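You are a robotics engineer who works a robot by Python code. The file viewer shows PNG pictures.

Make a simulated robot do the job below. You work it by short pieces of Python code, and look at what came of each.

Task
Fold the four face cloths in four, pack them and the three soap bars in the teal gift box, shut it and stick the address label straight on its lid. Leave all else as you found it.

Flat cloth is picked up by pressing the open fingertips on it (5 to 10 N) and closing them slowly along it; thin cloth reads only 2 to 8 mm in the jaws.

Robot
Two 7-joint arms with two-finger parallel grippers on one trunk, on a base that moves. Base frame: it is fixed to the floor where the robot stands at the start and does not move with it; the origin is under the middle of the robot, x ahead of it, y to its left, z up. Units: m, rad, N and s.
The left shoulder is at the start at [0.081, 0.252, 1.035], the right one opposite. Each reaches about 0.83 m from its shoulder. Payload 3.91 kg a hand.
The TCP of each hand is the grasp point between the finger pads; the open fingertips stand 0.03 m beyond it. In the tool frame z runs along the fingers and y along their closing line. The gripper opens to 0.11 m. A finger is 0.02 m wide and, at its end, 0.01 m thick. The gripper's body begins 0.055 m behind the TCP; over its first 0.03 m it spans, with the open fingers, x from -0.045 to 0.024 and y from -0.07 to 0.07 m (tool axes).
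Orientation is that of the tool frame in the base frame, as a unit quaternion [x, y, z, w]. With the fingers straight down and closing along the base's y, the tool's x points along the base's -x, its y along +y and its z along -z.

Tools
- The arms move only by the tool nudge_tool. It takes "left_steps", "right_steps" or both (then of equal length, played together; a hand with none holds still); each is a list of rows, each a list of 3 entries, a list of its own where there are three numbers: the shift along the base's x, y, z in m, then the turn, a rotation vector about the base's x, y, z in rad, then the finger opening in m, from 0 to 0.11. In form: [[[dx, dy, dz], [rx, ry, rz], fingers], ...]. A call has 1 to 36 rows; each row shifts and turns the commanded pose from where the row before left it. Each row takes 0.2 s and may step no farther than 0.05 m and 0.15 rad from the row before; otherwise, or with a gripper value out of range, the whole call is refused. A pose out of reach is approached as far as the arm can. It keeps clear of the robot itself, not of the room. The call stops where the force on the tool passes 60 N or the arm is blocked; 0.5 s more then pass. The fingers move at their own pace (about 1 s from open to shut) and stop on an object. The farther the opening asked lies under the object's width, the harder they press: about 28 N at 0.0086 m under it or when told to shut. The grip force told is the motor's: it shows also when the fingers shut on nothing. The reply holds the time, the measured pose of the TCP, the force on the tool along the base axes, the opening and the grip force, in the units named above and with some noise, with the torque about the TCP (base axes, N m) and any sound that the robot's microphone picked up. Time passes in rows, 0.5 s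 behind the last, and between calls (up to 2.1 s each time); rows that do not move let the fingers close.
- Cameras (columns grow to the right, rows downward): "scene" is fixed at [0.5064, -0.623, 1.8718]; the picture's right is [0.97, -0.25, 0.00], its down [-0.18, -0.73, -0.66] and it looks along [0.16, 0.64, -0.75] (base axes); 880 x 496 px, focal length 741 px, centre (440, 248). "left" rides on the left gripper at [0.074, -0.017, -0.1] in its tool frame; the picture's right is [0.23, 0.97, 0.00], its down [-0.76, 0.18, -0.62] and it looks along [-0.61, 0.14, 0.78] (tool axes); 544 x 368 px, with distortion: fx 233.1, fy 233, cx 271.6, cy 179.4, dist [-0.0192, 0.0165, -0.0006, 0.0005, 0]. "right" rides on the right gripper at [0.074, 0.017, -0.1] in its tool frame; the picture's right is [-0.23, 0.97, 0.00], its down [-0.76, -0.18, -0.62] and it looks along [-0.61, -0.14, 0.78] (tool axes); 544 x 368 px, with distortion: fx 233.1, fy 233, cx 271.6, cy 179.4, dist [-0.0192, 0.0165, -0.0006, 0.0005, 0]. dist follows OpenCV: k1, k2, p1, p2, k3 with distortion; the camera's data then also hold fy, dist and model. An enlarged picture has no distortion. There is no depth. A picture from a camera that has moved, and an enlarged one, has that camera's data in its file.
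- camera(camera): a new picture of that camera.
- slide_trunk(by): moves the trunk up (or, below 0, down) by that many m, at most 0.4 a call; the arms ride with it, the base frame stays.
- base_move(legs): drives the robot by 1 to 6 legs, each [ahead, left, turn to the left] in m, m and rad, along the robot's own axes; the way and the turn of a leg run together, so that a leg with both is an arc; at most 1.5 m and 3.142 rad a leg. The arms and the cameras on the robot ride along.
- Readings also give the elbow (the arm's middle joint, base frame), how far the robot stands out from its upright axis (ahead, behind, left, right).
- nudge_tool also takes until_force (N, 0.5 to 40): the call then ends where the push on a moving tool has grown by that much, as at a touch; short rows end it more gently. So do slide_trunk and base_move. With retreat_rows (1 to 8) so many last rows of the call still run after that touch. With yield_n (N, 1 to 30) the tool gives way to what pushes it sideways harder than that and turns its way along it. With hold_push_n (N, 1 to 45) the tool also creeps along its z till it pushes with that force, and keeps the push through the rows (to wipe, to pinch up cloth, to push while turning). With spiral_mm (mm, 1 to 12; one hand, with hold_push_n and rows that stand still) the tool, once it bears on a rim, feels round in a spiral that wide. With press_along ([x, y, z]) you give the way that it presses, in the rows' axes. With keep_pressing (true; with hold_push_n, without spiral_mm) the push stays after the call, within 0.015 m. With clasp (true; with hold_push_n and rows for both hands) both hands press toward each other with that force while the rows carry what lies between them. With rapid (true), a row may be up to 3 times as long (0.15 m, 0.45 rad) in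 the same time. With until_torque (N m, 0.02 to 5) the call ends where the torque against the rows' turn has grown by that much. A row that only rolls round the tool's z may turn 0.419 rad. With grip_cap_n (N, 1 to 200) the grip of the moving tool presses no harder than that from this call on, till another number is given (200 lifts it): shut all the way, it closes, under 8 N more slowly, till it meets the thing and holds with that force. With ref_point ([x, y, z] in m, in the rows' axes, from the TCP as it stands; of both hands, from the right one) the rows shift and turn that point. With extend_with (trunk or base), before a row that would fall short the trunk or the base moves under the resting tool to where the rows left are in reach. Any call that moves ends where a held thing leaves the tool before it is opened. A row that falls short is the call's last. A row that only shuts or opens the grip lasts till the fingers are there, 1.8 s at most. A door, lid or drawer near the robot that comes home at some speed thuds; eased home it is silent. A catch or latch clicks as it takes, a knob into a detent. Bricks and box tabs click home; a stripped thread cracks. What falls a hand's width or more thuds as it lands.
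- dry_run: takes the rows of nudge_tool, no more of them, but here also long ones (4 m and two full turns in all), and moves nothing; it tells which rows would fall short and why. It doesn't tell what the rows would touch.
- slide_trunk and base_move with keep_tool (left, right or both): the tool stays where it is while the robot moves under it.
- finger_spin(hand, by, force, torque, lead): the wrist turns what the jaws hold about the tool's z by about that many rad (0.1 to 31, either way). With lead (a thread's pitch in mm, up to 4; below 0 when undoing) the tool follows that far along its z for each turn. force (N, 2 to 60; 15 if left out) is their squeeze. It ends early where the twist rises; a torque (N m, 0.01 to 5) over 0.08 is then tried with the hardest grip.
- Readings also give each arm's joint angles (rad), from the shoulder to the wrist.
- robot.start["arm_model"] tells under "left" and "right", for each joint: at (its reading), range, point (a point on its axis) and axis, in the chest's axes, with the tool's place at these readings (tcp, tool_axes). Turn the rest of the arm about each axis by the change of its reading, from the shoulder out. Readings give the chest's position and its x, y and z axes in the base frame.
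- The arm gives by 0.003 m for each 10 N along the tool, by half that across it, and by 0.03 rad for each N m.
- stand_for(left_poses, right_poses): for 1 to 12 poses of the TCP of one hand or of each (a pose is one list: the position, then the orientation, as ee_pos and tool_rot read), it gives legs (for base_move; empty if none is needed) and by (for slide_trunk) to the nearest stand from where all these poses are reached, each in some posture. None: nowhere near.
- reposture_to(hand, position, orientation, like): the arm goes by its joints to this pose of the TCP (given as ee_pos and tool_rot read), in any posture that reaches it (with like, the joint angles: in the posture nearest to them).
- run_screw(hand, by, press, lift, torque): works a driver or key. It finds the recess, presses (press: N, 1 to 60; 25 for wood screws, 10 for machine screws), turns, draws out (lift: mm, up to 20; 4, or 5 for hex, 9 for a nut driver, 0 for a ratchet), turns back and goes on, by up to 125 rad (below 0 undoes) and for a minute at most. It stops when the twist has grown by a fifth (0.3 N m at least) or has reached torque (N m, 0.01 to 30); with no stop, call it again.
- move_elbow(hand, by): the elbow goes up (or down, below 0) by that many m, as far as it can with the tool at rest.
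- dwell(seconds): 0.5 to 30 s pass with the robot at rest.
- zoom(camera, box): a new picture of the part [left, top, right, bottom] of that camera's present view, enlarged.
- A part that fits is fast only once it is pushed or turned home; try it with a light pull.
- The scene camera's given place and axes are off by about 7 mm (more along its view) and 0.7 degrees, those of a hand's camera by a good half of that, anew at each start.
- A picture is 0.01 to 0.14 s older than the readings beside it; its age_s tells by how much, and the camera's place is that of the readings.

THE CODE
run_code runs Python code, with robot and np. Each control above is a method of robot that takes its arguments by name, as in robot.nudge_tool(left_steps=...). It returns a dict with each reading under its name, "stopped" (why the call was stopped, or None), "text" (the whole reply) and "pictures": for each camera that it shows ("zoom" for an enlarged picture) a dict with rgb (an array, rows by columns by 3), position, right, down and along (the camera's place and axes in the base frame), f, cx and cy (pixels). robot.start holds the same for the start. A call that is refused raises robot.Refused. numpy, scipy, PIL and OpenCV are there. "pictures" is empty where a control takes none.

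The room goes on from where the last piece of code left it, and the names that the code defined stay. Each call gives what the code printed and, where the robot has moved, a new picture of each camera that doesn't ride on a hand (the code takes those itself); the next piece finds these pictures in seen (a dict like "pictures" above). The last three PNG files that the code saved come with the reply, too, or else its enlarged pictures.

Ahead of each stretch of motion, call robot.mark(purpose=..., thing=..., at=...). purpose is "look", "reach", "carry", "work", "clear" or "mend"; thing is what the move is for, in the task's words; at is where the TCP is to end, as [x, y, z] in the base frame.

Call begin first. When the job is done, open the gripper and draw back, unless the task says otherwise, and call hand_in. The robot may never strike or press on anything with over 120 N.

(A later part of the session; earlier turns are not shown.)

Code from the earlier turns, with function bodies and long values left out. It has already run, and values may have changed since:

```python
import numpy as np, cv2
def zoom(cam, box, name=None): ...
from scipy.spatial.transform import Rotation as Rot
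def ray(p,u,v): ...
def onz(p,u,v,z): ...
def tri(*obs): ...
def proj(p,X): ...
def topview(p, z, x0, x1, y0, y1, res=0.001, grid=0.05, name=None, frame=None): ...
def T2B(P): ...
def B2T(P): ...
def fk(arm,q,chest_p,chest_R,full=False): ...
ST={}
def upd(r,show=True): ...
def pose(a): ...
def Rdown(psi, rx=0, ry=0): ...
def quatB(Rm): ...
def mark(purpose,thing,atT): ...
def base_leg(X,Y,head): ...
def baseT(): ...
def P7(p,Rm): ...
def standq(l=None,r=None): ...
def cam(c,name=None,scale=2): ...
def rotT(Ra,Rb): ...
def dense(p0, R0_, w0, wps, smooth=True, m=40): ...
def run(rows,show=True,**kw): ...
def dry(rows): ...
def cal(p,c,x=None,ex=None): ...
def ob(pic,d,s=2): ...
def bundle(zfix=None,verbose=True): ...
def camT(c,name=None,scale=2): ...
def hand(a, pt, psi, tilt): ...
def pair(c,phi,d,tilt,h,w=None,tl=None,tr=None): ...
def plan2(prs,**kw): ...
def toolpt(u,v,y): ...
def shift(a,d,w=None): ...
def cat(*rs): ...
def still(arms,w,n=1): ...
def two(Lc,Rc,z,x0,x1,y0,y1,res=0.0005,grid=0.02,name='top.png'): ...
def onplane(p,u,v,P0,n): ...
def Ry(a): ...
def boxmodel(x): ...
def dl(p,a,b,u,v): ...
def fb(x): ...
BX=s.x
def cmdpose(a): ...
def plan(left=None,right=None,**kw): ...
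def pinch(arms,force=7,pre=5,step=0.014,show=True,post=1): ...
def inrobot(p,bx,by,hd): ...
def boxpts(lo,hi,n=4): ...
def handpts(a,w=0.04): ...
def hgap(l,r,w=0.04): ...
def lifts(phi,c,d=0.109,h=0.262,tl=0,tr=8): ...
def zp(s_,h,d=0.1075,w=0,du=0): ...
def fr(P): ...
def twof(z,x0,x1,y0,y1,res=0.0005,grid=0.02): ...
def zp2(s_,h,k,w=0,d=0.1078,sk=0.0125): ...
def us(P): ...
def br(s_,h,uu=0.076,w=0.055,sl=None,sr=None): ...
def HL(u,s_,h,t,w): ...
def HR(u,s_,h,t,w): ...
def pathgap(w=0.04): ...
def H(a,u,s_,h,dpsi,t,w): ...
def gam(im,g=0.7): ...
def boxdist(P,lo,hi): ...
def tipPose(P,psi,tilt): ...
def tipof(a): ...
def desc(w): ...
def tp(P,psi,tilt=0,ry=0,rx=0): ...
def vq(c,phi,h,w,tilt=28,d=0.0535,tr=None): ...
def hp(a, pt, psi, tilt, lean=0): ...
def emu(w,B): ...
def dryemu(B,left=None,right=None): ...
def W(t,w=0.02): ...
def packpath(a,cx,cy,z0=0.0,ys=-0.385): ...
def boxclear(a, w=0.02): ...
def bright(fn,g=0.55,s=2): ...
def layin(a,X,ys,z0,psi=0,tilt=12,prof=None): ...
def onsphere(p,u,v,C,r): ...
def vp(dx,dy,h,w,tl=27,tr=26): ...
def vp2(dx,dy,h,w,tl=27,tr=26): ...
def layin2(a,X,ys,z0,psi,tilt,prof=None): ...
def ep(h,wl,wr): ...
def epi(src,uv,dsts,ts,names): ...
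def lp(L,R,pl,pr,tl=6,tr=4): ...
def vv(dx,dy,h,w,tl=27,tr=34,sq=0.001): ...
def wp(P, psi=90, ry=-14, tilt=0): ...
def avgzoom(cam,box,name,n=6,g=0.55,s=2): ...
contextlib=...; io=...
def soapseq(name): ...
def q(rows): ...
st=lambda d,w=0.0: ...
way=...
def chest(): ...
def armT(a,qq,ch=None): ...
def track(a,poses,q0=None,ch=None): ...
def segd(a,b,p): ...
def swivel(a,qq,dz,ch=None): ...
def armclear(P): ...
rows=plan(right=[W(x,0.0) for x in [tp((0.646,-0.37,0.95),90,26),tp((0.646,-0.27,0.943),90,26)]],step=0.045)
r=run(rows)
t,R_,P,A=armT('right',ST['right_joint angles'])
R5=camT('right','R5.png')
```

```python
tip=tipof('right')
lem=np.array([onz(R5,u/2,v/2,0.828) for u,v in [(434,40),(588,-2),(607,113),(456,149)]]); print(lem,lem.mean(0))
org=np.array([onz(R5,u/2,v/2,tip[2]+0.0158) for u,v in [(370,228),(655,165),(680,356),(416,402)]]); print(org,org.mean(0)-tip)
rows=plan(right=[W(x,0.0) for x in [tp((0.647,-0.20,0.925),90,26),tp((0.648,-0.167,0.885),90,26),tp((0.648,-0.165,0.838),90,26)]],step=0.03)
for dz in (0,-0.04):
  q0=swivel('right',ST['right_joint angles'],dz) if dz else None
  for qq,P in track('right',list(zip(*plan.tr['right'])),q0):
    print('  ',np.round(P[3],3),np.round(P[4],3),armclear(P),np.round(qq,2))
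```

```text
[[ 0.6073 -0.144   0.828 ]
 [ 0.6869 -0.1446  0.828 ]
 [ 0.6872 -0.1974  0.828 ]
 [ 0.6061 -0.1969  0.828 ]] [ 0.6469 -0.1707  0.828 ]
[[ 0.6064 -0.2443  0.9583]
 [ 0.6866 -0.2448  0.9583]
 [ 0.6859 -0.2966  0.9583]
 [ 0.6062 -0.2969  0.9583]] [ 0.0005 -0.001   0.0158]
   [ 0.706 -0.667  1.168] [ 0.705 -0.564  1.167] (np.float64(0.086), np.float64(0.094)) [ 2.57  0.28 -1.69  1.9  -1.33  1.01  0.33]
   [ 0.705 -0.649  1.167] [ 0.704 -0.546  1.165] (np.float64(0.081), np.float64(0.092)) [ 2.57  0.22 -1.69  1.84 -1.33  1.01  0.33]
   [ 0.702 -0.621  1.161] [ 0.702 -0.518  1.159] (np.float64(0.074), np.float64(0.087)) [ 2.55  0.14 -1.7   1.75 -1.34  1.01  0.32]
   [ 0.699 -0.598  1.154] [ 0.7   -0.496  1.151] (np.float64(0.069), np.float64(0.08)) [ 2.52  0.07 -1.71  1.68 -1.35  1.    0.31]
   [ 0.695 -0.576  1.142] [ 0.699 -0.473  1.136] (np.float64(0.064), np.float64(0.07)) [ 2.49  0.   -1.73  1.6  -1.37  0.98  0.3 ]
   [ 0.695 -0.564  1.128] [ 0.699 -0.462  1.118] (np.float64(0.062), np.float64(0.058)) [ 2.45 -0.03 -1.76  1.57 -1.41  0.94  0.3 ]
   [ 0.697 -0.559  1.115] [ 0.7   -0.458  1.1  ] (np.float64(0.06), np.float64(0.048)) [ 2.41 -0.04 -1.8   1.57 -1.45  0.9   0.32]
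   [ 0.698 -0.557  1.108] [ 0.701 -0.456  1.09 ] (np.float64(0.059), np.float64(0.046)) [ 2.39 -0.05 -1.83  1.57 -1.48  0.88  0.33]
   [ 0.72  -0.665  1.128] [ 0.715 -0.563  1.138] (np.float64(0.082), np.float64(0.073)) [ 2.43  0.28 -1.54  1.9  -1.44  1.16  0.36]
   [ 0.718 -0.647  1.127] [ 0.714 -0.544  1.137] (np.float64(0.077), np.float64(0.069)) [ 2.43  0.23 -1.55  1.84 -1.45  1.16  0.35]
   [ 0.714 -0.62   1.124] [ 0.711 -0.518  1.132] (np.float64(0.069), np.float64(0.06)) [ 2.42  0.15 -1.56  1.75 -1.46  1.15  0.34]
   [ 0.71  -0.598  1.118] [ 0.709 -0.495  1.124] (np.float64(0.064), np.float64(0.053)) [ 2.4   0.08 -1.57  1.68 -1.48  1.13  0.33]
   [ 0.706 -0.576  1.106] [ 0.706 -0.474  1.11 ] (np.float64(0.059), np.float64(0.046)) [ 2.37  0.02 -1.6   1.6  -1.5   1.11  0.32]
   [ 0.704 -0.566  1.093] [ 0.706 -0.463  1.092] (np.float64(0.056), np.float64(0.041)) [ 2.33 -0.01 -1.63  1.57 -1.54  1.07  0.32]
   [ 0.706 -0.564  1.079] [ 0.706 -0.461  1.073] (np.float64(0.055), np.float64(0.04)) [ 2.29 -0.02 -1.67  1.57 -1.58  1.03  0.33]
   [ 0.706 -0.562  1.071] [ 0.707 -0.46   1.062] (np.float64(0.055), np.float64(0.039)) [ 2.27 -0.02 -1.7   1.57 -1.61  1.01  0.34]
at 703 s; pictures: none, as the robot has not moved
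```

```python
rows=plan(right=[W(x,0.0) for x in [tp((0.646,-0.20,0.925),90,26),tp((0.646,-0.171,0.885),90,26),tp((0.646,-0.1695,0.848),90,26)]],step=0.035)
r=run(rows)
t,R_,P,A=armT('right',ST['right_joint angles']); print(P[3:6],armclear(P))
R6=camT('right','R6.png'); print(tipof('right'))
```

```text
t=705.1 stopped=None
 l T=[ 0.484  -0.0323  1.0261] z=[-0. -0. -1.] x=[ 0.87 -0.48 -0.  ] w=0.0297 g=0.0 F=[-0.  -0.1 -0.1] elb=[0.25 0.13 1.09] q=[ 2.66  1.37 -1.48  2.24 -1.1   1.96  0.19]
 r T=[ 0.6459 -0.183   0.8751] z=[-0.    0.44 -0.9 ] x=[0.   0.9  0.44] w=0.0818 g=10.3 F=[-0.2 -0.5 -0.4] elb=[ 0.7  -0.56  1.11] q=[ 2.41 -0.03 -1.81  1.6  -1.47  0.88  0.34]
 | right joints allow a turn about the tool's z of: [2.793, -3.316]
[[ 0.699  -0.5635  1.113 ]
 [ 0.7008 -0.4622  1.0961]
 [ 0.6464 -0.267   1.0449]] (np.float64(0.06), np.float64(0.047))
[ 0.6457 -0.1696  0.8482]
at 705 s; pictures: scene, R6.png
```

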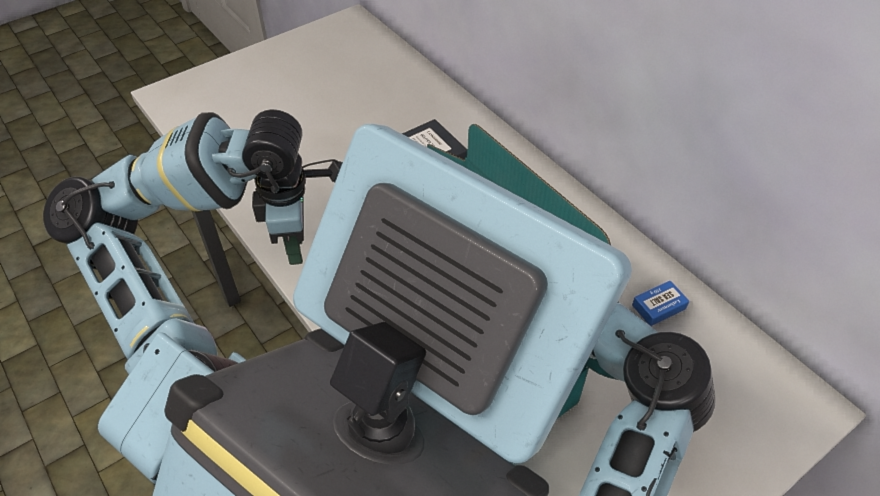

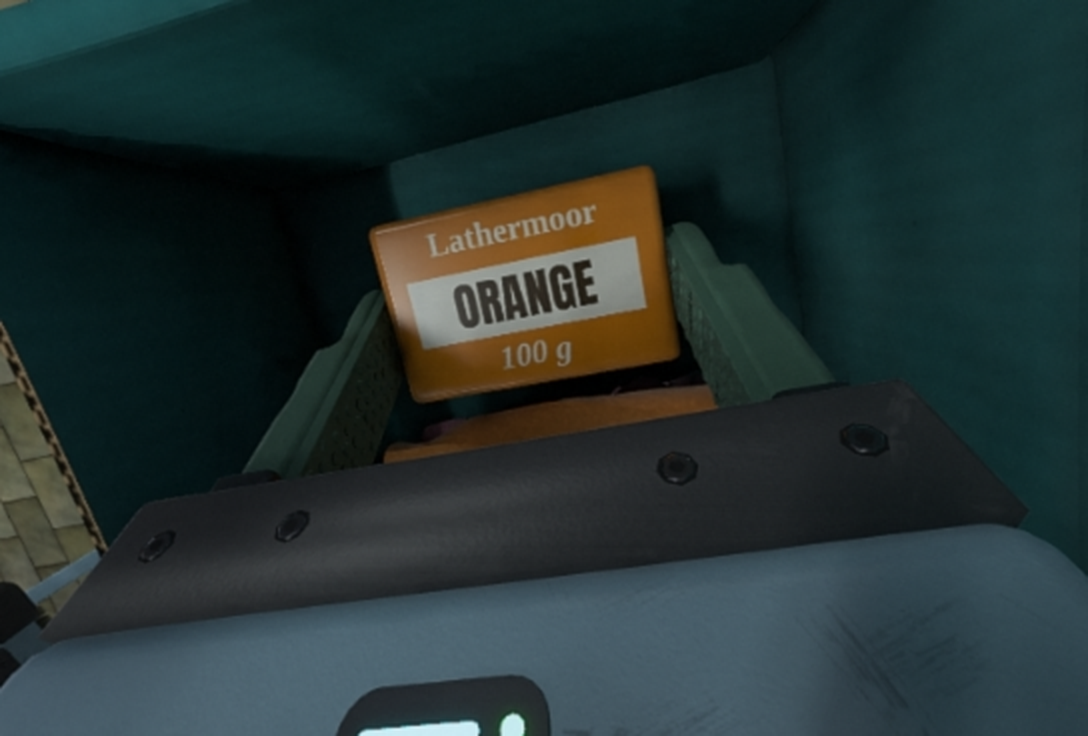

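```python
r=run({'right_steps':[st((0,0,-0.003),0.0)]*5},until_force=2.5); print(tipof('right'))
```

```text
t=706.6 stopped=stopped in row 5 (right hand): the force on the tool changed by as much as was asked; the commanded pose now lies on the row's line, as far along as the tool got
 l T=[ 0.4839 -0.0323  1.0261] z=[-0. -0. -1.] x=[ 0.87 -0.48 -0.  ] w=0.0297 g=0.0 F=[-0.2  0.1  0.1] elb=[0.25 0.13 1.09] q=[ 2.66  1.37 -1.48  2.24 -1.09  1.96  0.19]
 r T=[ 0.6466 -0.1829  0.8657] z=[-0.    0.45 -0.9 ] x=[0.   0.9  0.45] w=0.0818 g=10.8 F=[-0.6 -0.4  0.6] elb=[ 0.7  -0.56  1.11] q=[ 2.39 -0.03 -1.82  1.6  -1.49  0.87  0.35]
 | right joints allow a turn about the tool's z of: [2.793, -3.316] | stopped in row 5 (right hand): the force on the tool changed by as much as was asked; the commanded pose now lies on the row's line, as far along as the tool got
[ 0.6465 -0.1696  0.8388]
at 707 s; pictures: scene
```

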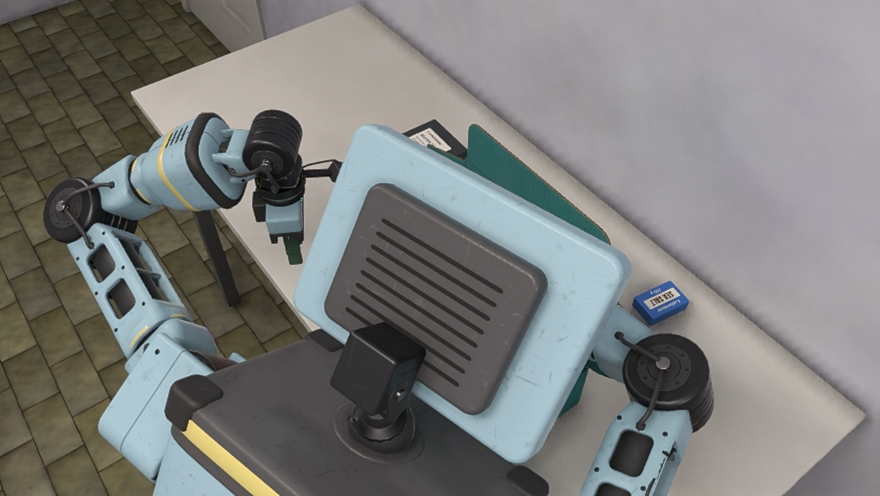

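```python
mark('clear','soap bar',tp((0.646,-0.26,0.945),90,26)[0])
r=run(still(['right'],0.097,1))
wayb=[tp((0.6465,-0.172,0.875),90,26),tp((0.646,-0.21,0.925),90,26),tp((0.646,-0.30,0.945),90,26),tp((0.648,-0.48,0.948),90,26),tp((0.70,-0.585,0.945),88,26),tp((0.84,-0.585,0.92),85,27),tp((0.955,-0.47,0.89),82,28),tp((0.988,-0.395,0.872),82,28)]
rows=plan(right=[W(x,0.097) for x in wayb[:2]],step=0.035)
print(q(rows),boxclear('right',0.097))
r=run(rows); R7=camT('right','R7.png')
rows=plan(right=[W(x,0.10) for x in wayb[2:]],step=0.047)
print(len(rows['right_steps']),q(rows),boxclear('right',0.10))
print([armclear(P) for qq,P in track('right',list(zip(*plan.tr['right'])))])
```

```text
t=707.2 stopped=None
 l T=[ 0.484  -0.0323  1.0261] z=[-0. -0. -1.] x=[ 0.87 -0.48 -0.  ] w=0.0297 g=0.0 F=[-0.2 -0.1  0. ] elb=[0.25 0.13 1.09] q=[ 2.66  1.37 -1.48  2.24 -1.1   1.96  0.19]
 r T=[ 0.6467 -0.1828  0.8658] z=[-0.    0.45 -0.9 ] x=[0.   0.9  0.45] w=0.0967 g=0.1 F=[-0.6 -0.3  0.8] elb=[ 0.7  -0.56  1.11] q=[ 2.39 -0.03 -1.82  1.6  -1.49  0.87  0.35]
 | right joints allow a turn about the tool's z of: [2.793, -3.316]
every row is in reach {'front': np.float64(0.023), 'left': np.float64(0.048), 'right': np.float64(0.137), 'lid': np.float64(0.035), 'wl': np.float64(0.071), 'wr': np.float64(0.09)}
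t=708.4 stopped=None
 l T=[ 0.4839 -0.0324  1.0261] z=[-0. -0. -1.] x=[ 0.87 -0.48 -0.  ] w=0.0297 g=0.2 F=[0.1 0.3 0. ] elb=[0.25 0.13 1.09] q=[ 2.66  1.37 -1.48  2.24 -1.09  1.96  0.19]
 r T=[ 0.645  -0.2234  0.952 ] z=[-0.    0.44 -0.9 ] x=[0.   0.9  0.44] w=0.0967 g=0.0 F=[-0.3 -0.6  0.8] elb=[ 0.7  -0.61  1.15] q=[ 2.52  0.1  -1.7   1.72 -1.36  1.01  0.33]
 | right joints allow a turn about the tool's z of: [2.967, -3.316]
20 every row is in reach {'front': np.float64(0.03), 'left': np.float64(0.091), 'right': np.float64(0.034), 'lid': np.float64(0.035), 'wl': np.float64(0.1), 'wr': np.float64(0.031)}
[(np.float64(0.072), np.float64(0.079)), (np.float64(0.077), np.float64(0.084)), (np.float64(0.088), np.float64(0.093)), (np.float64(0.099), np.float64(0.099)), (np.float64(0.111), np.float64(0.105)), (np.float64(0.133), np.float64(0.113)), (np.float64(0.162), np.float64(0.12)), (np.float64(0.195), np.float64(0.135)), (np.float64(0.231), np.float64(0.159)), (np.float64(0.266), np.float64(0.185)), (np.float64(0.279), np.float64(0.193)), (np.float64(0.276), np.float64(0.187)), (np.float64(0.277), np.float64(0.186)), (np.float64(0.284), np.float64(0.194)), (np.float64(0.289), np.float64(0.202)), (np.float64(0.28), np.float64(0.199)), (np.float64(0.265), np.float64(0.194)), (np.float64(0.251), np.float64(0.188)), (np.float64(0.242), np.float64(0.178)), (np.float64(0.227), np.float64(0.159)), (np.float64(0.215), np.float64(0.146))]
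at 708 s; pictures: scene, R7.png
```

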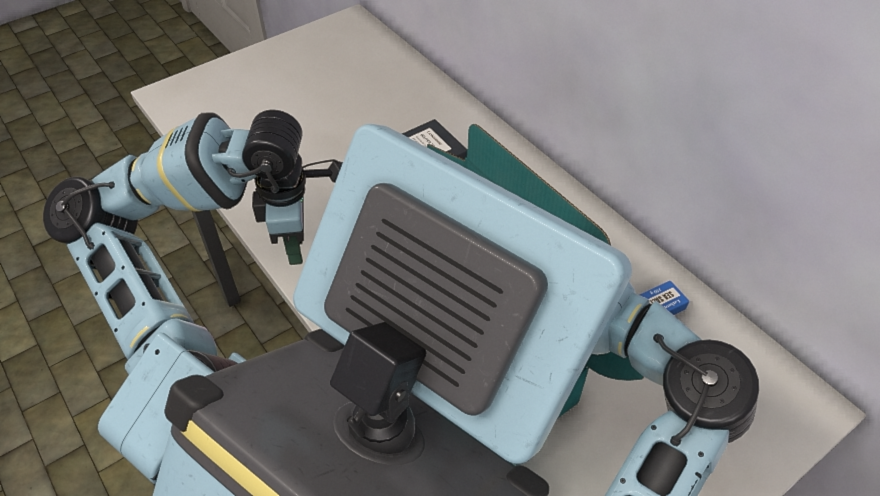

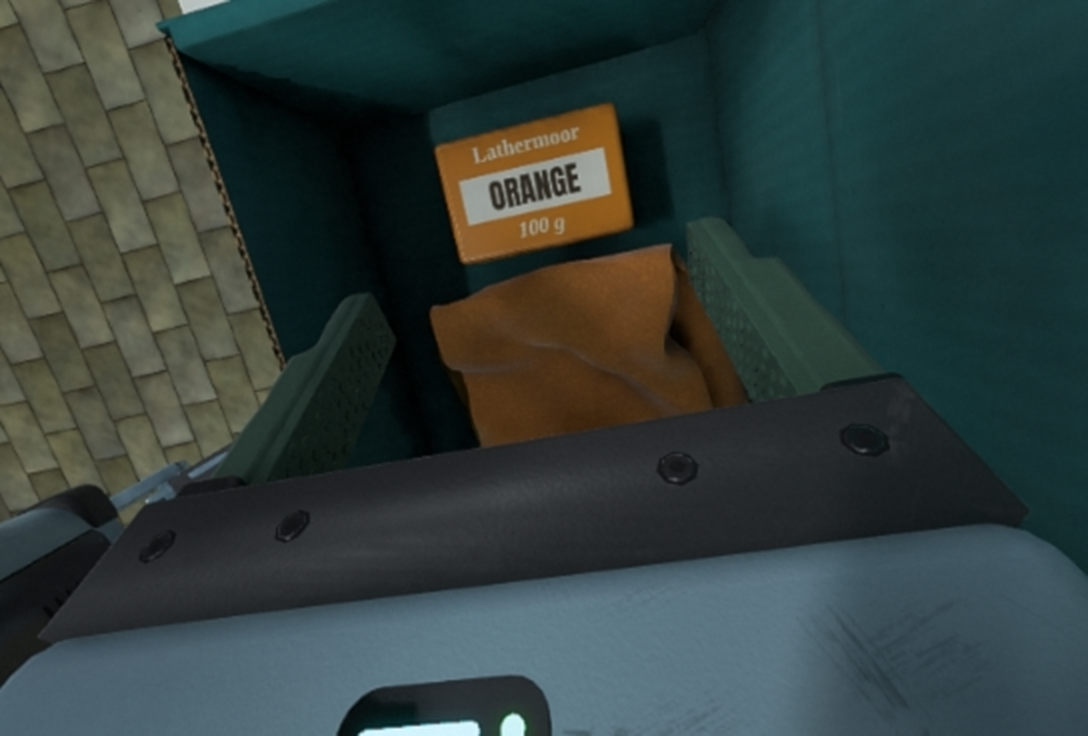

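```python
mark('reach','soap bar',tp((0.9964,-0.364,0.81),82,28)[0])
r=run(rows); R8=camT('right','R8.png')
topview(R8,0.825,0.90,1.10,-0.46,-0.26,res=0.0003,grid=0.02,name='tv.png');
```

```text
t=712.7 stopped=None
 l T=[ 0.484  -0.0321  1.026 ] z=[-0. -0. -1.] x=[ 0.87 -0.48 -0.  ] w=0.0297 g=0.1 F=[-0.  -0.3  0.1] elb=[0.25 0.12 1.09] q=[ 2.67  1.37 -1.47  2.23 -1.09  1.96  0.19]
 r T=[ 0.9857 -0.4091  0.8984] z=[ 0.06  0.47 -0.88] x=[0.12 0.87 0.47] w=0.0996 g=0.0 F=[-0.1 -0.6  0.5] elb=[ 0.73 -0.69  1.07] q=[ 2.26  0.36 -1.71  0.86 -1.11  1.18 -0.73]
 | right joints allow a turn about the tool's z of: [4.014, -2.269]
at 713 s; pictures: scene, R8.png, tv.png
```

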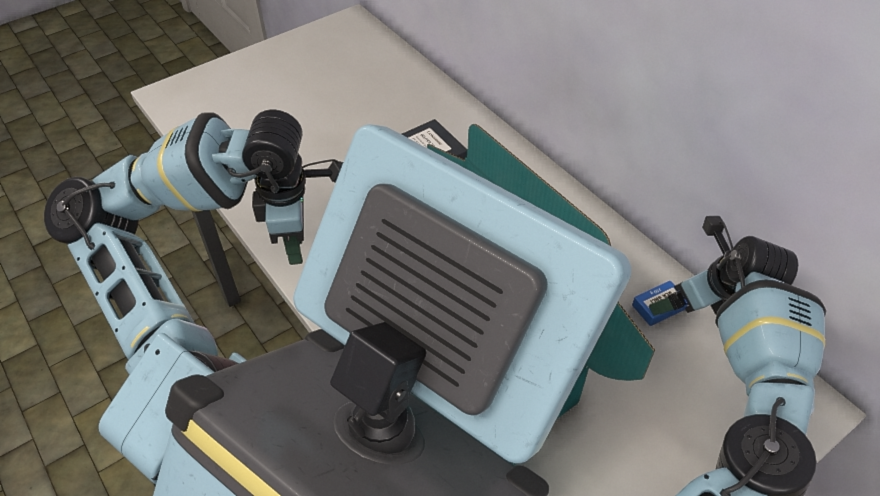

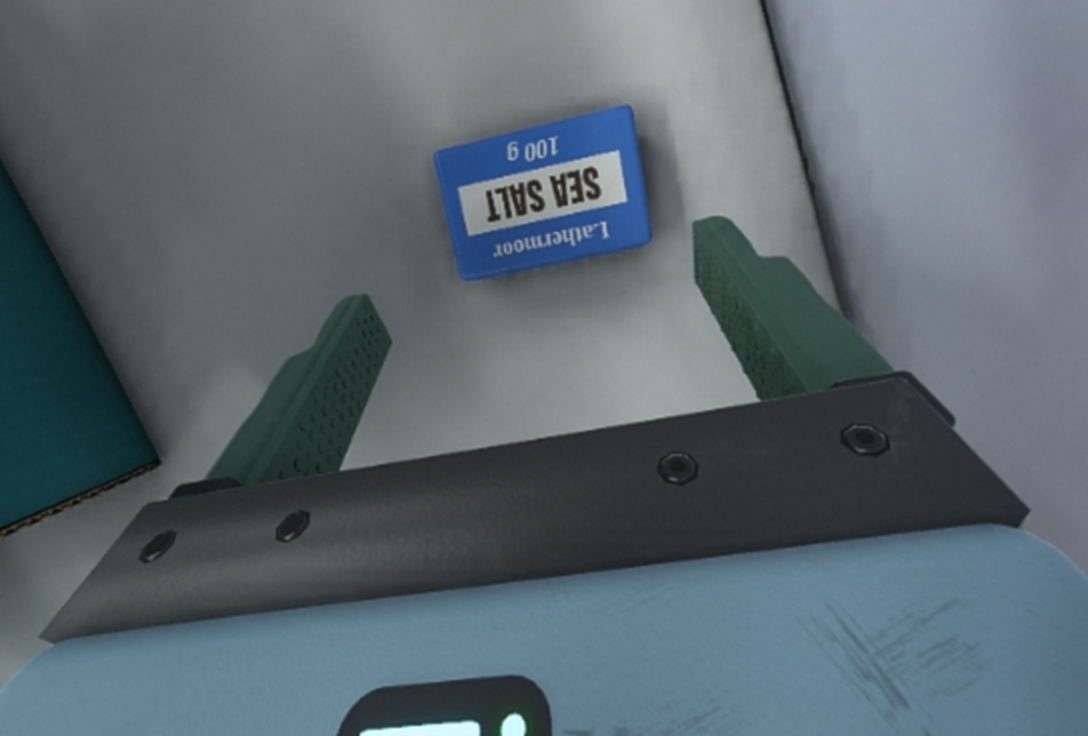

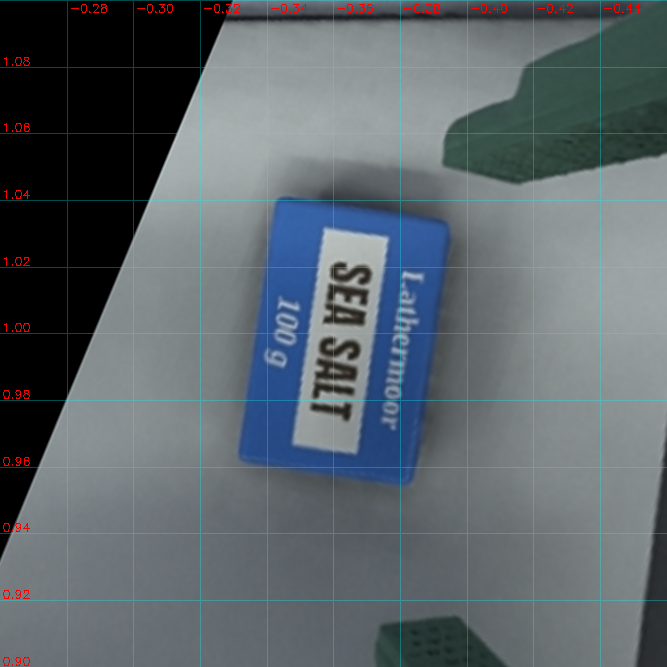

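```python
c=np.array([0.9978,-0.3634]); ps=81.6; u=np.array([np.cos(np.radians(ps)),np.sin(np.radians(ps))]); g=c+0.0025*u
for tl in (22,24,26):
    rows=plan(right=[W(tp((g[0]-0.001,g[1]-0.004,0.838),ps,tl),0.10),W(tp((g[0],g[1],0.8095),ps,tl),0.10)],step=0.025)
    s=q(rows); print(tl,s)
    if 'every row' in s: break
TL=tl
r=run(rows); R9=camT('right','R9.png'); print(tipof('right'))
```

```text
22 every row is in reach
t=714.1 stopped=None
 l T=[ 0.4839 -0.0323  1.0261] z=[-0. -0. -1.] x=[ 0.87 -0.48 -0.  ] w=0.0297 g=0.1 F=[0.2 0.  0. ] elb=[0.25 0.12 1.09] q=[ 2.67  1.37 -1.47  2.23 -1.09  1.96  0.19]
 r T=[ 0.9968 -0.3726  0.8375] z=[ 0.06  0.37 -0.93] x=[0.13 0.92 0.38] w=0.0996 g=0.0 F=[-0.4 -0.6  0.7] elb=[ 0.72 -0.6   1.03] q=[ 2.16  0.1  -1.74  0.47 -1.14  1.22 -0.85]
 | right joints allow a turn about the tool's z of: [3.84, -2.094]
[ 0.9987 -0.3614  0.8097]
at 714 s; pictures: scene, R9.png
```

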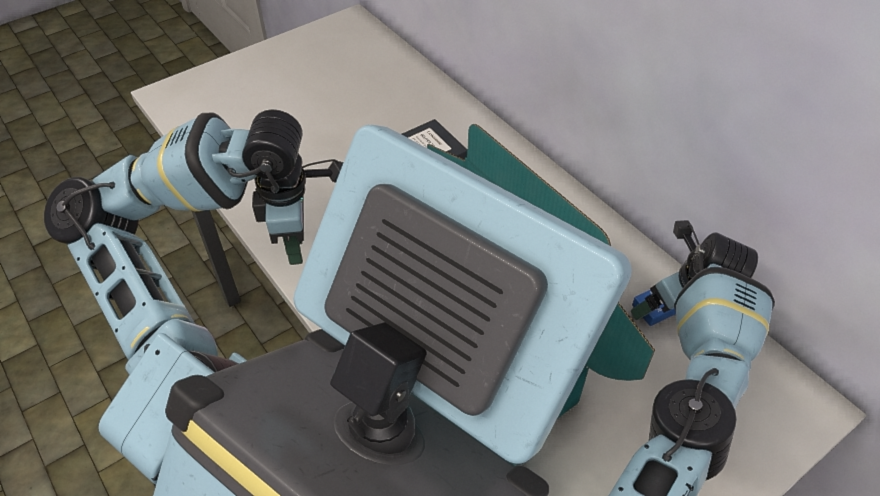

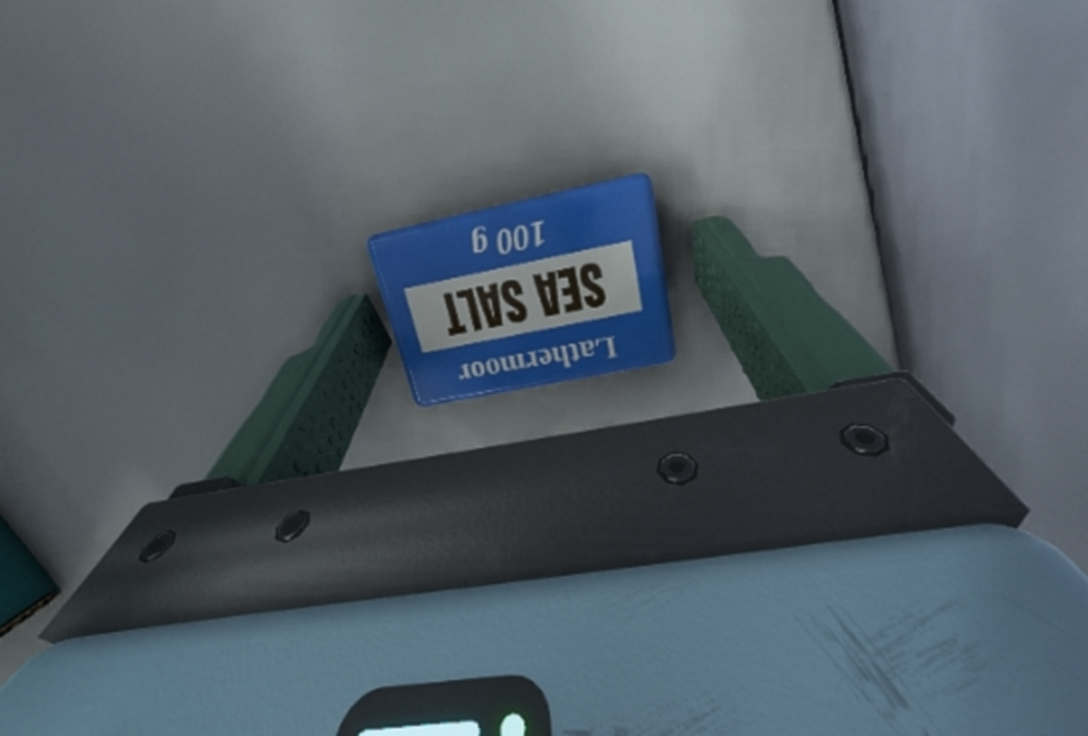

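```python
r=run(still(['right'],0.0,1),grip_cap_n=12)
wayc=[tp((0.99,-0.385,0.855),82,22),tp((0.95,-0.48,0.895),82,22),tp((0.84,-0.595,0.925),85,22),tp((0.70,-0.595,0.947),88,22),tp((0.648,-0.49,0.95),90,22),tp((0.645,-0.38,0.95),90,22),tp((0.645,-0.29,0.947),90,22)]
rows=plan(right=[W(x,0.0) for x in wayc],step=0.047)
s=q(rows); bc=boxclear('right',0.082); print(len(rows['right_steps']),s,bc)
print([armclear(P) for qq,P in track('right',list(zip(*plan.tr['right'])))])
if 'every row' in s and min(bc.values())>0.025 and 0.078<ST['right_gripper_width']<0.085:
    mark('carry','soap bar',tp((0.646,-0.17,0.864),90,22)[0])
    r=run(rows); R10=camT('right','R10.png')
    t,R_,P,A=armT('right',ST['right_joint angles']); print(P[3:6],armclear(P))
```

```text
t=715.6 stopped=None
 l T=[ 0.484  -0.0323  1.0261] z=[-0. -0. -1.] x=[ 0.87 -0.48 -0.  ] w=0.0297 g=0.0 F=[0.2 0.  0. ] elb=[0.25 0.12 1.09] q=[ 2.67  1.37 -1.47  2.23 -1.09  1.96  0.19]
 r T=[ 0.9971 -0.3724  0.8371] z=[ 0.06  0.37 -0.93] x=[0.13 0.92 0.37] w=0.0818 g=10.6 F=[-0.2  0.1  0.7] elb=[ 0.72 -0.6   1.03] q=[ 2.16  0.08 -1.74  0.44 -1.14  1.24 -0.86]
 | right joints allow a turn about the tool's z of: [3.84, -2.094]
21 every row is in reach {'front': np.float64(0.05), 'left': np.float64(0.174), 'right': np.float64(0.04), 'lid': np.float64(0.037), 'wl': np.float64(0.162), 'wr': np.float64(0.031)}
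[(np.float64(0.162), np.float64(0.077)), (np.float64(0.177), np.float64(0.098)), (np.float64(0.197), np.float64(0.127)), (np.float64(0.217), np.float64(0.151)), (np.float64(0.233), np.float64(0.17)), (np.float64(0.242), np.float64(0.181)), (np.float64(0.255), np.float64(0.189)), (np.float64(0.271), np.float64(0.194)), (np.float64(0.281), np.float64(0.198)), (np.float64(0.278), np.float64(0.192)), (np.float64(0.272), np.float64(0.184)), (np.float64(0.27), np.float64(0.184)), (np.float64(0.273), np.float64(0.19)), (np.float64(0.27), np.float64(0.19)), (np.float64(0.241), np.float64(0.169)), (np.float64(0.205), np.float64(0.145)), (np.float64(0.174), np.float64(0.129)), (np.float64(0.145), np.float64(0.122)), (np.float64(0.121), np.float64(0.117)), (np.float64(0.106), np.float64(0.112)), (np.float64(0.095), np.float64(0.107)), (np.float64(0.09), np.float64(0.106))]
t=720.3 stopped=None
 l T=[ 0.484  -0.0324  1.0262] z=[-0. -0. -1.] x=[ 0.87 -0.48 -0.  ] w=0.0297 g=0.0 F=[ 0.2 -0.1  0.1] elb=[0.25 0.13 1.09] q=[ 2.67  1.37 -1.48  2.24 -1.09  1.96  0.19]
 r T=[ 0.6443 -0.3006  0.9747] z=[ 0.    0.38 -0.93] x=[-0.    0.93  0.38] w=0.0818 g=10.5 F=[-0.4 -0.5 -0.4] elb=[ 0.71 -0.67  1.17] q=[ 2.57  0.3  -1.65  1.92 -1.31  1.11  0.33]
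 | right joints allow a turn about the tool's z of: [2.793, -3.316]
[[ 0.7062 -0.6738  1.1675]
 [ 0.7041 -0.5712  1.1698]
 [ 0.644  -0.372   1.1507]] (np.float64(0.09), np.float64(0.1))
at 720 s; pictures: scene, R10.png
```

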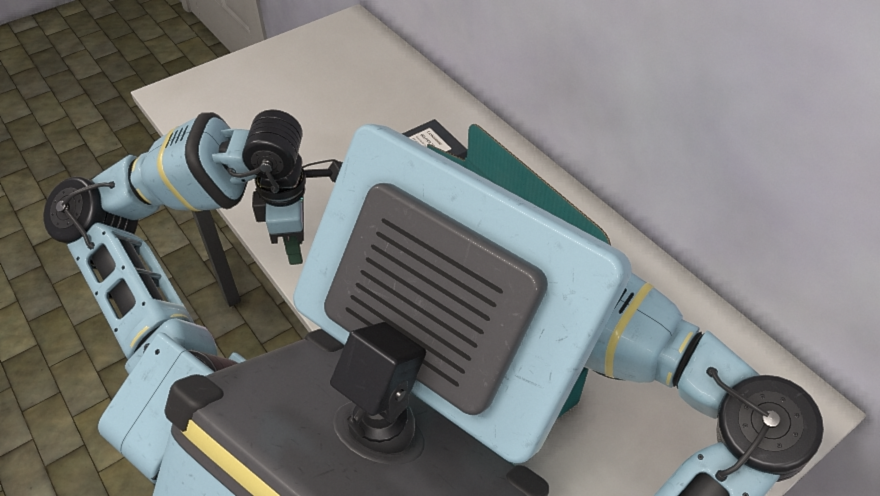

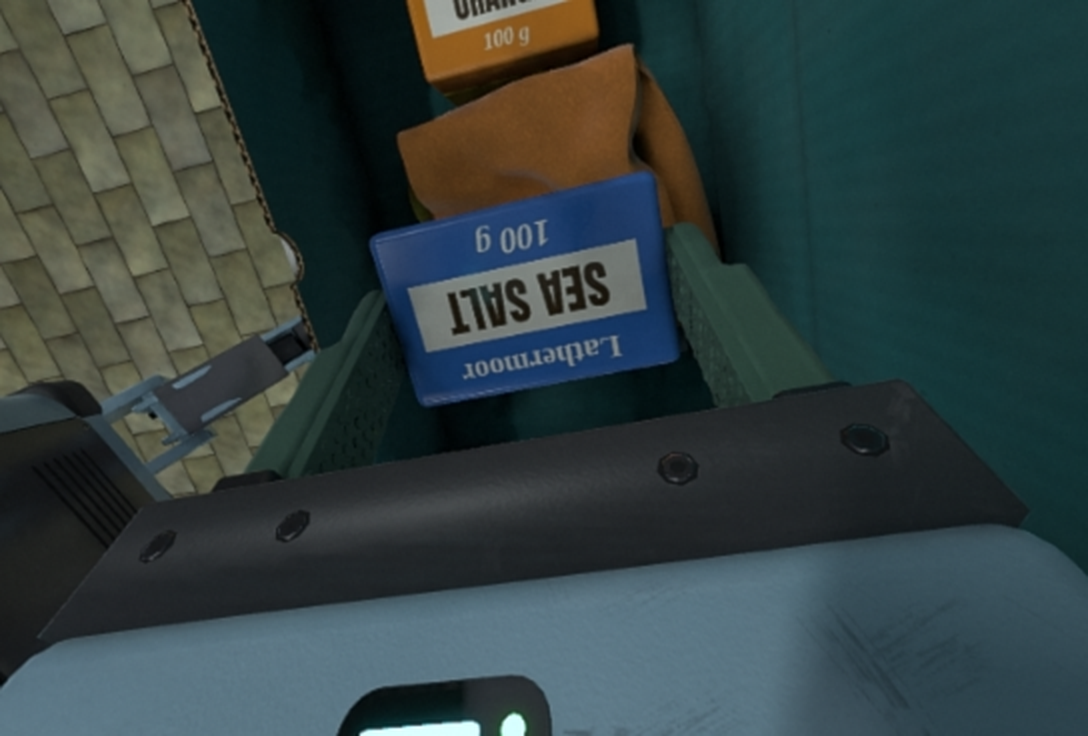

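```python
tip=tipof('right')
b=np.array([onz(R10,u/2,v/2,tip[2]+0.0155) for u,v in [(368,236),(653,170),(679,360),(421,408)]]); off=b.mean(0)-tip; print(off)
o=np.array([onz(R7,u/2,v/2,0.8545) for u,v in [(435,145),(614,101),(634,226),(461,265)]]).mean(0); print(o)
gx,gy=0.6465-off[0],-0.1705-off[1]
rows=plan(right=[W(x,0.0) for x in [tp((0.6455,-0.205,0.935),90,22),tp((gx,gy-0.002,0.902),90,22),tp((gx,gy,0.874),90,22)]],step=0.035)
r=run(rows,False); print(r['stopped'],tipof('right'))
r=run({'right_steps':[st((0,0,-0.003),0.0)]*5},until_force=2.5); print(tipof('right'))
R11=camT('right','R11.png')
```

```text
[ 0.0005 -0.0024  0.0155]
[ 0.6466 -0.1716  0.8545]
None [ 0.6462 -0.1686  0.8739]
t=723.4 stopped=stopped in row 5 (right hand): the force on the tool changed by as much as was asked; the commanded pose now lies on the row's line, as far along as the tool got
 l T=[ 0.484  -0.0323  1.026 ] z=[-0. -0. -1.] x=[ 0.87 -0.48 -0.  ] w=0.0297 g=0.1 F=[ 0.2 -0.2  0.1] elb=[0.25 0.13 1.09] q=[ 2.66  1.37 -1.48  2.24 -1.09  1.96  0.19]
 r T=[ 0.6465 -0.1798  0.8929] z=[ 0.    0.38 -0.93] x=[0.   0.93 0.38] w=0.0818 g=10.8 F=[-0.5 -0.4  1.1] elb=[ 0.69 -0.55  1.12] q=[ 2.43 -0.07 -1.77  1.52 -1.4   1.    0.29]
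 | right joints allow a turn about the tool's z of: [2.793, -3.316] | stopped in row 5 (right hand): the force on the tool changed by as much as was asked; the commanded pose now lies on the row's line, as far along as the tool got
[ 0.6466 -0.1684  0.8651]
at 723 s; pictures: scene, R11.png
```

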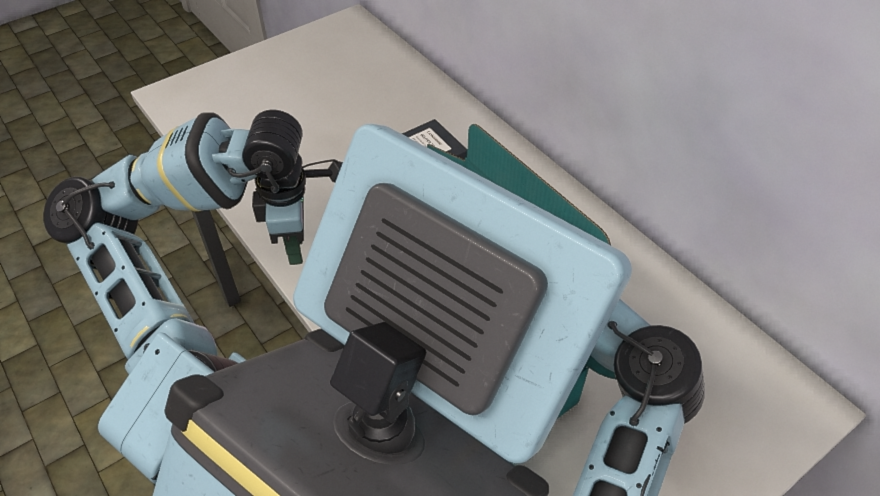

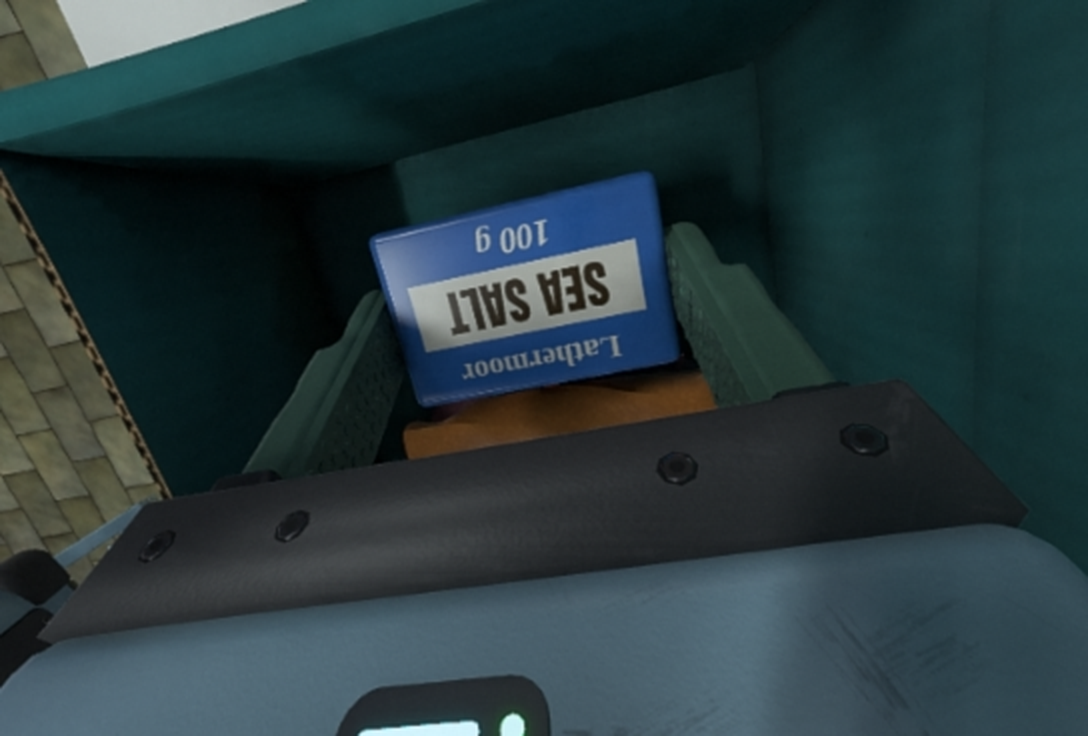

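```python
mark('clear','soap bar',tp((0.635,-0.25,0.975),90,26)[0])
r=run(still(['right'],0.097,1),False)
rows=plan(right=[W(tp((0.6465,-0.172,0.90),90,22),0.097),W(tp((0.642,-0.20,0.945),90,24),0.09),W(tp((0.635,-0.25,0.975),90,26),0.06)],step=0.04)
print(q(rows),boxclear('right',0.097))
r=run(rows); R12=camT('right','R12.png')
print(BX)
```

```text
every row is in reach {'front': np.float64(0.031), 'left': np.float64(0.047), 'right': np.float64(0.149), 'lid': np.float64(0.036), 'wl': np.float64(0.067), 'wr': np.float64(0.091)}
t=725.5 stopped=None
 l T=[ 0.4839 -0.0322  1.026 ] z=[-0. -0. -1.] x=[ 0.87 -0.48 -0.  ] w=0.0297 g=0.0 F=[ 0.3 -0.1  0.1] elb=[0.25 0.13 1.09] q=[ 2.66  1.37 -1.48  2.24 -1.09  1.96  0.19]
 r T=[ 0.6348 -0.2635  1.0028] z=[-0.    0.44 -0.9 ] x=[0.   0.9  0.44] w=0.0734 g=0.0 F=[-0.6 -0.2  0.7] elb=[ 0.7  -0.65  1.17] q=[ 2.58  0.22 -1.6   1.83 -1.3   1.1   0.35]
 | right joints allow a turn about the tool's z of: [2.793, -3.316]
[ 0.5512 -0.4214  0.0067  0.2054  0.3193  0.1084  0.0106  0.1993  1.5714
  0.0252  0.0022  0.0974  0.0406  0.1098  0.0819  0.0169]
at 725 s; pictures: scene, R12.png
```

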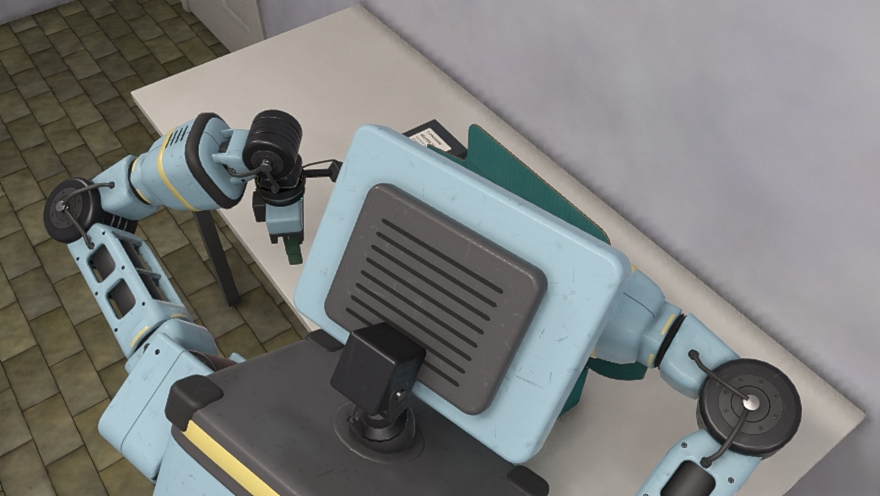

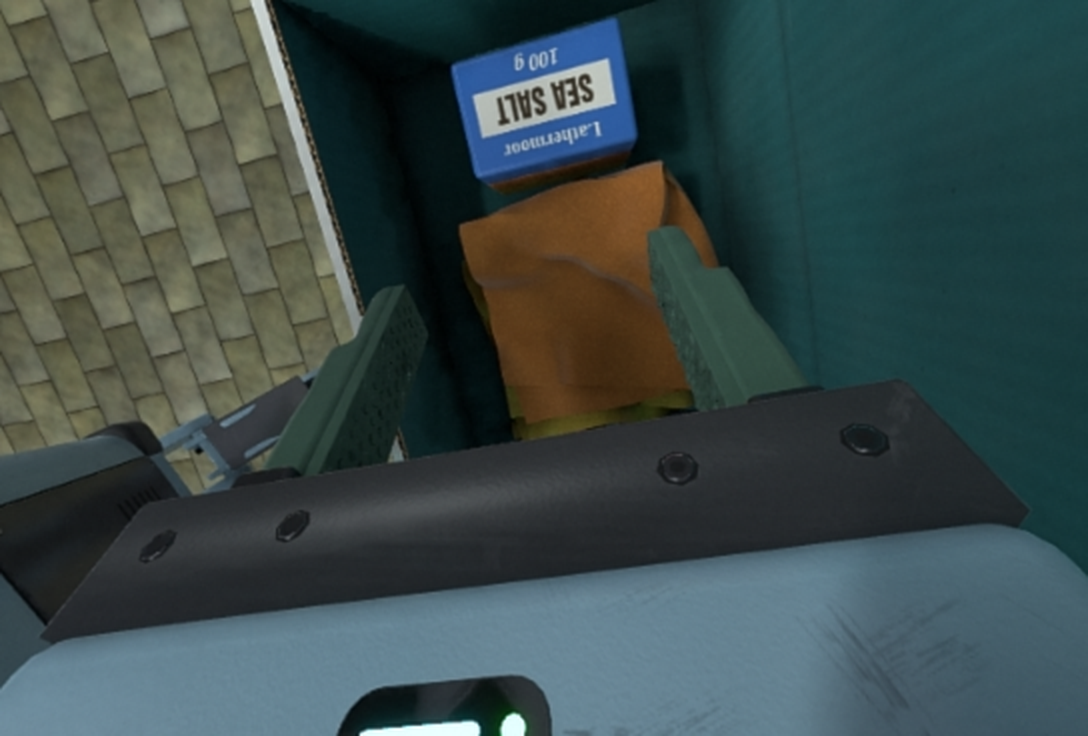

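```python
G=dict(Xh=0.750,Zh=0.908,L=0.199,f=0.082,yr=-0.4075,yl=-0.1095)
def lidax(al):
    a=np.radians(al); return np.array([-np.cos(a),0,np.sin(a)]),np.array([-np.sin(a),0,-np.cos(a)])
def RY(deg): return Rot.from_euler('y',deg,degrees=True).as_matrix()
def lidpt(al,a,d,y,g=None):
    g=g or G; e,n=lidax(al); return np.array([g['Xh'],y,g['Zh']])+a*e+d*n
def forkpose(phi,al=90,r=0.04,inset=0.045,beta=45,off=0.0):
    p=np.radians(phi); tip=lidpt(al,G['L']+r*np.cos(p)-off*np.sin(p),r*np.sin(p)+off*np.cos(p),G['yr']+inset)
    Rm=RY(-(90-al+phi))@tp((0,0,0),90,beta)[1]
    return tip-Rm@[0,0,0.03],Rm
def sidepose(a,al,along,depth,inn,tau=80,yaw=0,roll=None):
    # tip centre at (along,depth) in the lid frame, 'inn' inside the lid's side edge
    s=1 if a=='left' else -1; y=(G['yl'] if s>0 else G['yr'])-s*inn
    R0=Rot.from_euler('z',-s*yaw,degrees=True).as_matrix()@tp((0,0,0),270 if s>0 else 90,tau)[1]
    Rm=RY(-((90-al) if roll is None else roll))@R0
    return lidpt(al,along,depth,y)-Rm@[0,0,0.03],Rm
def seqs():
    fk_=[W(forkpose(0,r=0.11,inset=-0.0))]+[W(forkpose(p)) for p in (0,30,60,90,115,135)]
    def side(a): return [W(sidepose(a,90,0.125,-0.06,-0.075)),W(sidepose(a,90,0.125,0.02,-0.04)),W(sidepose(a,90,0.125,0.03,0.015)),W(sidepose(a,70,0.135,0.03,0.015)),W(sidepose(a,50,0.14,0.03,0.015)),W(sidepose(a,30,0.15,0.03,0.015,yaw=25)),W(sidepose(a,5,0.15,0.03,0.015,yaw=25))]
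    return fk_,side('left'),side('right')
fk_,sl,sr=seqs()
print(standq([x[:2] for x in sl],[x[:2] for x in fk_[::2]+sr]))
for B in [(0.12,-0.26,0),(0.17,-0.26,0),(0.22,-0.26,0),(0.17,-0.32,0)]:
    print(B)
    for nm,kw in (('fork',dict(right=fk_)),('R',dict(right=sr)),('L',dict(left=sl))):
        with contextlib.redirect_stdout(io.StringIO()):
            try: d=dryemu(B,**kw)['text']
            except Exception as e: d='ERR '+str(e)
        print('  ',nm,d[:300].replace('\n',' '))
```

```text
(array([ 0.3067, -0.3781]), np.float64(-14.1), 0.1, [[0.075, 0.075, 0.0], [0.0, 0.0, -0.524]])
(0.12, -0.26, 0)
   fork right hand would fall short: row 10 (row 10: the arm is stretched; short by 0.005 m and 0.035 rad; another posture of the arm reaches the last pose; with extend_with the robot looks for a place from which the rows are in reach)
   R every row is in reach
   L every row is in reach
(0.17, -0.26, 0)
   fork every row is in reach
   R every row is in reach
   L every row is in reach
(0.22, -0.26, 0)
   fork every row is in reach
   R every row is in reach
   L every row is in reach
(0.17, -0.32, 0)
   fork every row is in reach
   R every row is in reach
   L every row is in reach
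at 726 s; pictures: scene
```

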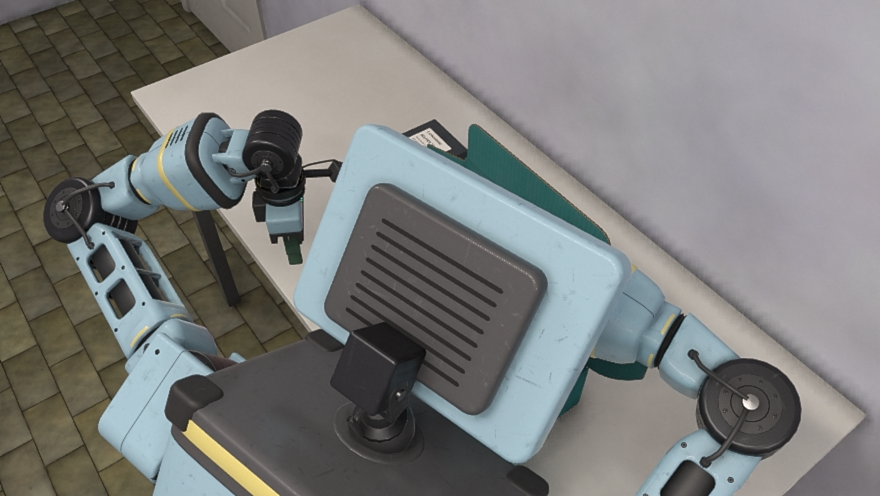

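```python
mark('reach','gift box',forkpose(0)[0])
leg=base_leg(0.19,-0.26,0); print(leg)
r=robot.base_move(legs=[leg]); upd(r); print(baseT())
S=camT('scene','S.png')
```

```text
[-0.03539864353426796, 0.21856747390314807, -0.2784478136285982]
t=728.7 stopped=None
 l T=[0.5296 0.1011 1.0261] z=[-0. -0. -1.] x=[ 0.71 -0.7  -0.  ] w=0.0297 g=0.2 F=[ 0.1 -0.1  0.1] elb=[0.35 0.32 1.09] q=[ 2.66  1.37 -1.48  2.24 -1.09  1.96  0.19]
 r T=[ 0.6115 -0.1621  1.002 ] z=[ 0.12  0.42 -0.9 ] x=[0.25 0.86 0.44] w=0.0616 g=0.1 F=[-0.7 -0.4  0.7] elb=[ 0.57 -0.55  1.17] q=[ 2.58  0.22 -1.6   1.83 -1.3   1.1   0.35]
(array([ 0.1828, -0.2548]), np.float64(-0.14622950761213174))
at 729 s; pictures: scene, S.png
```

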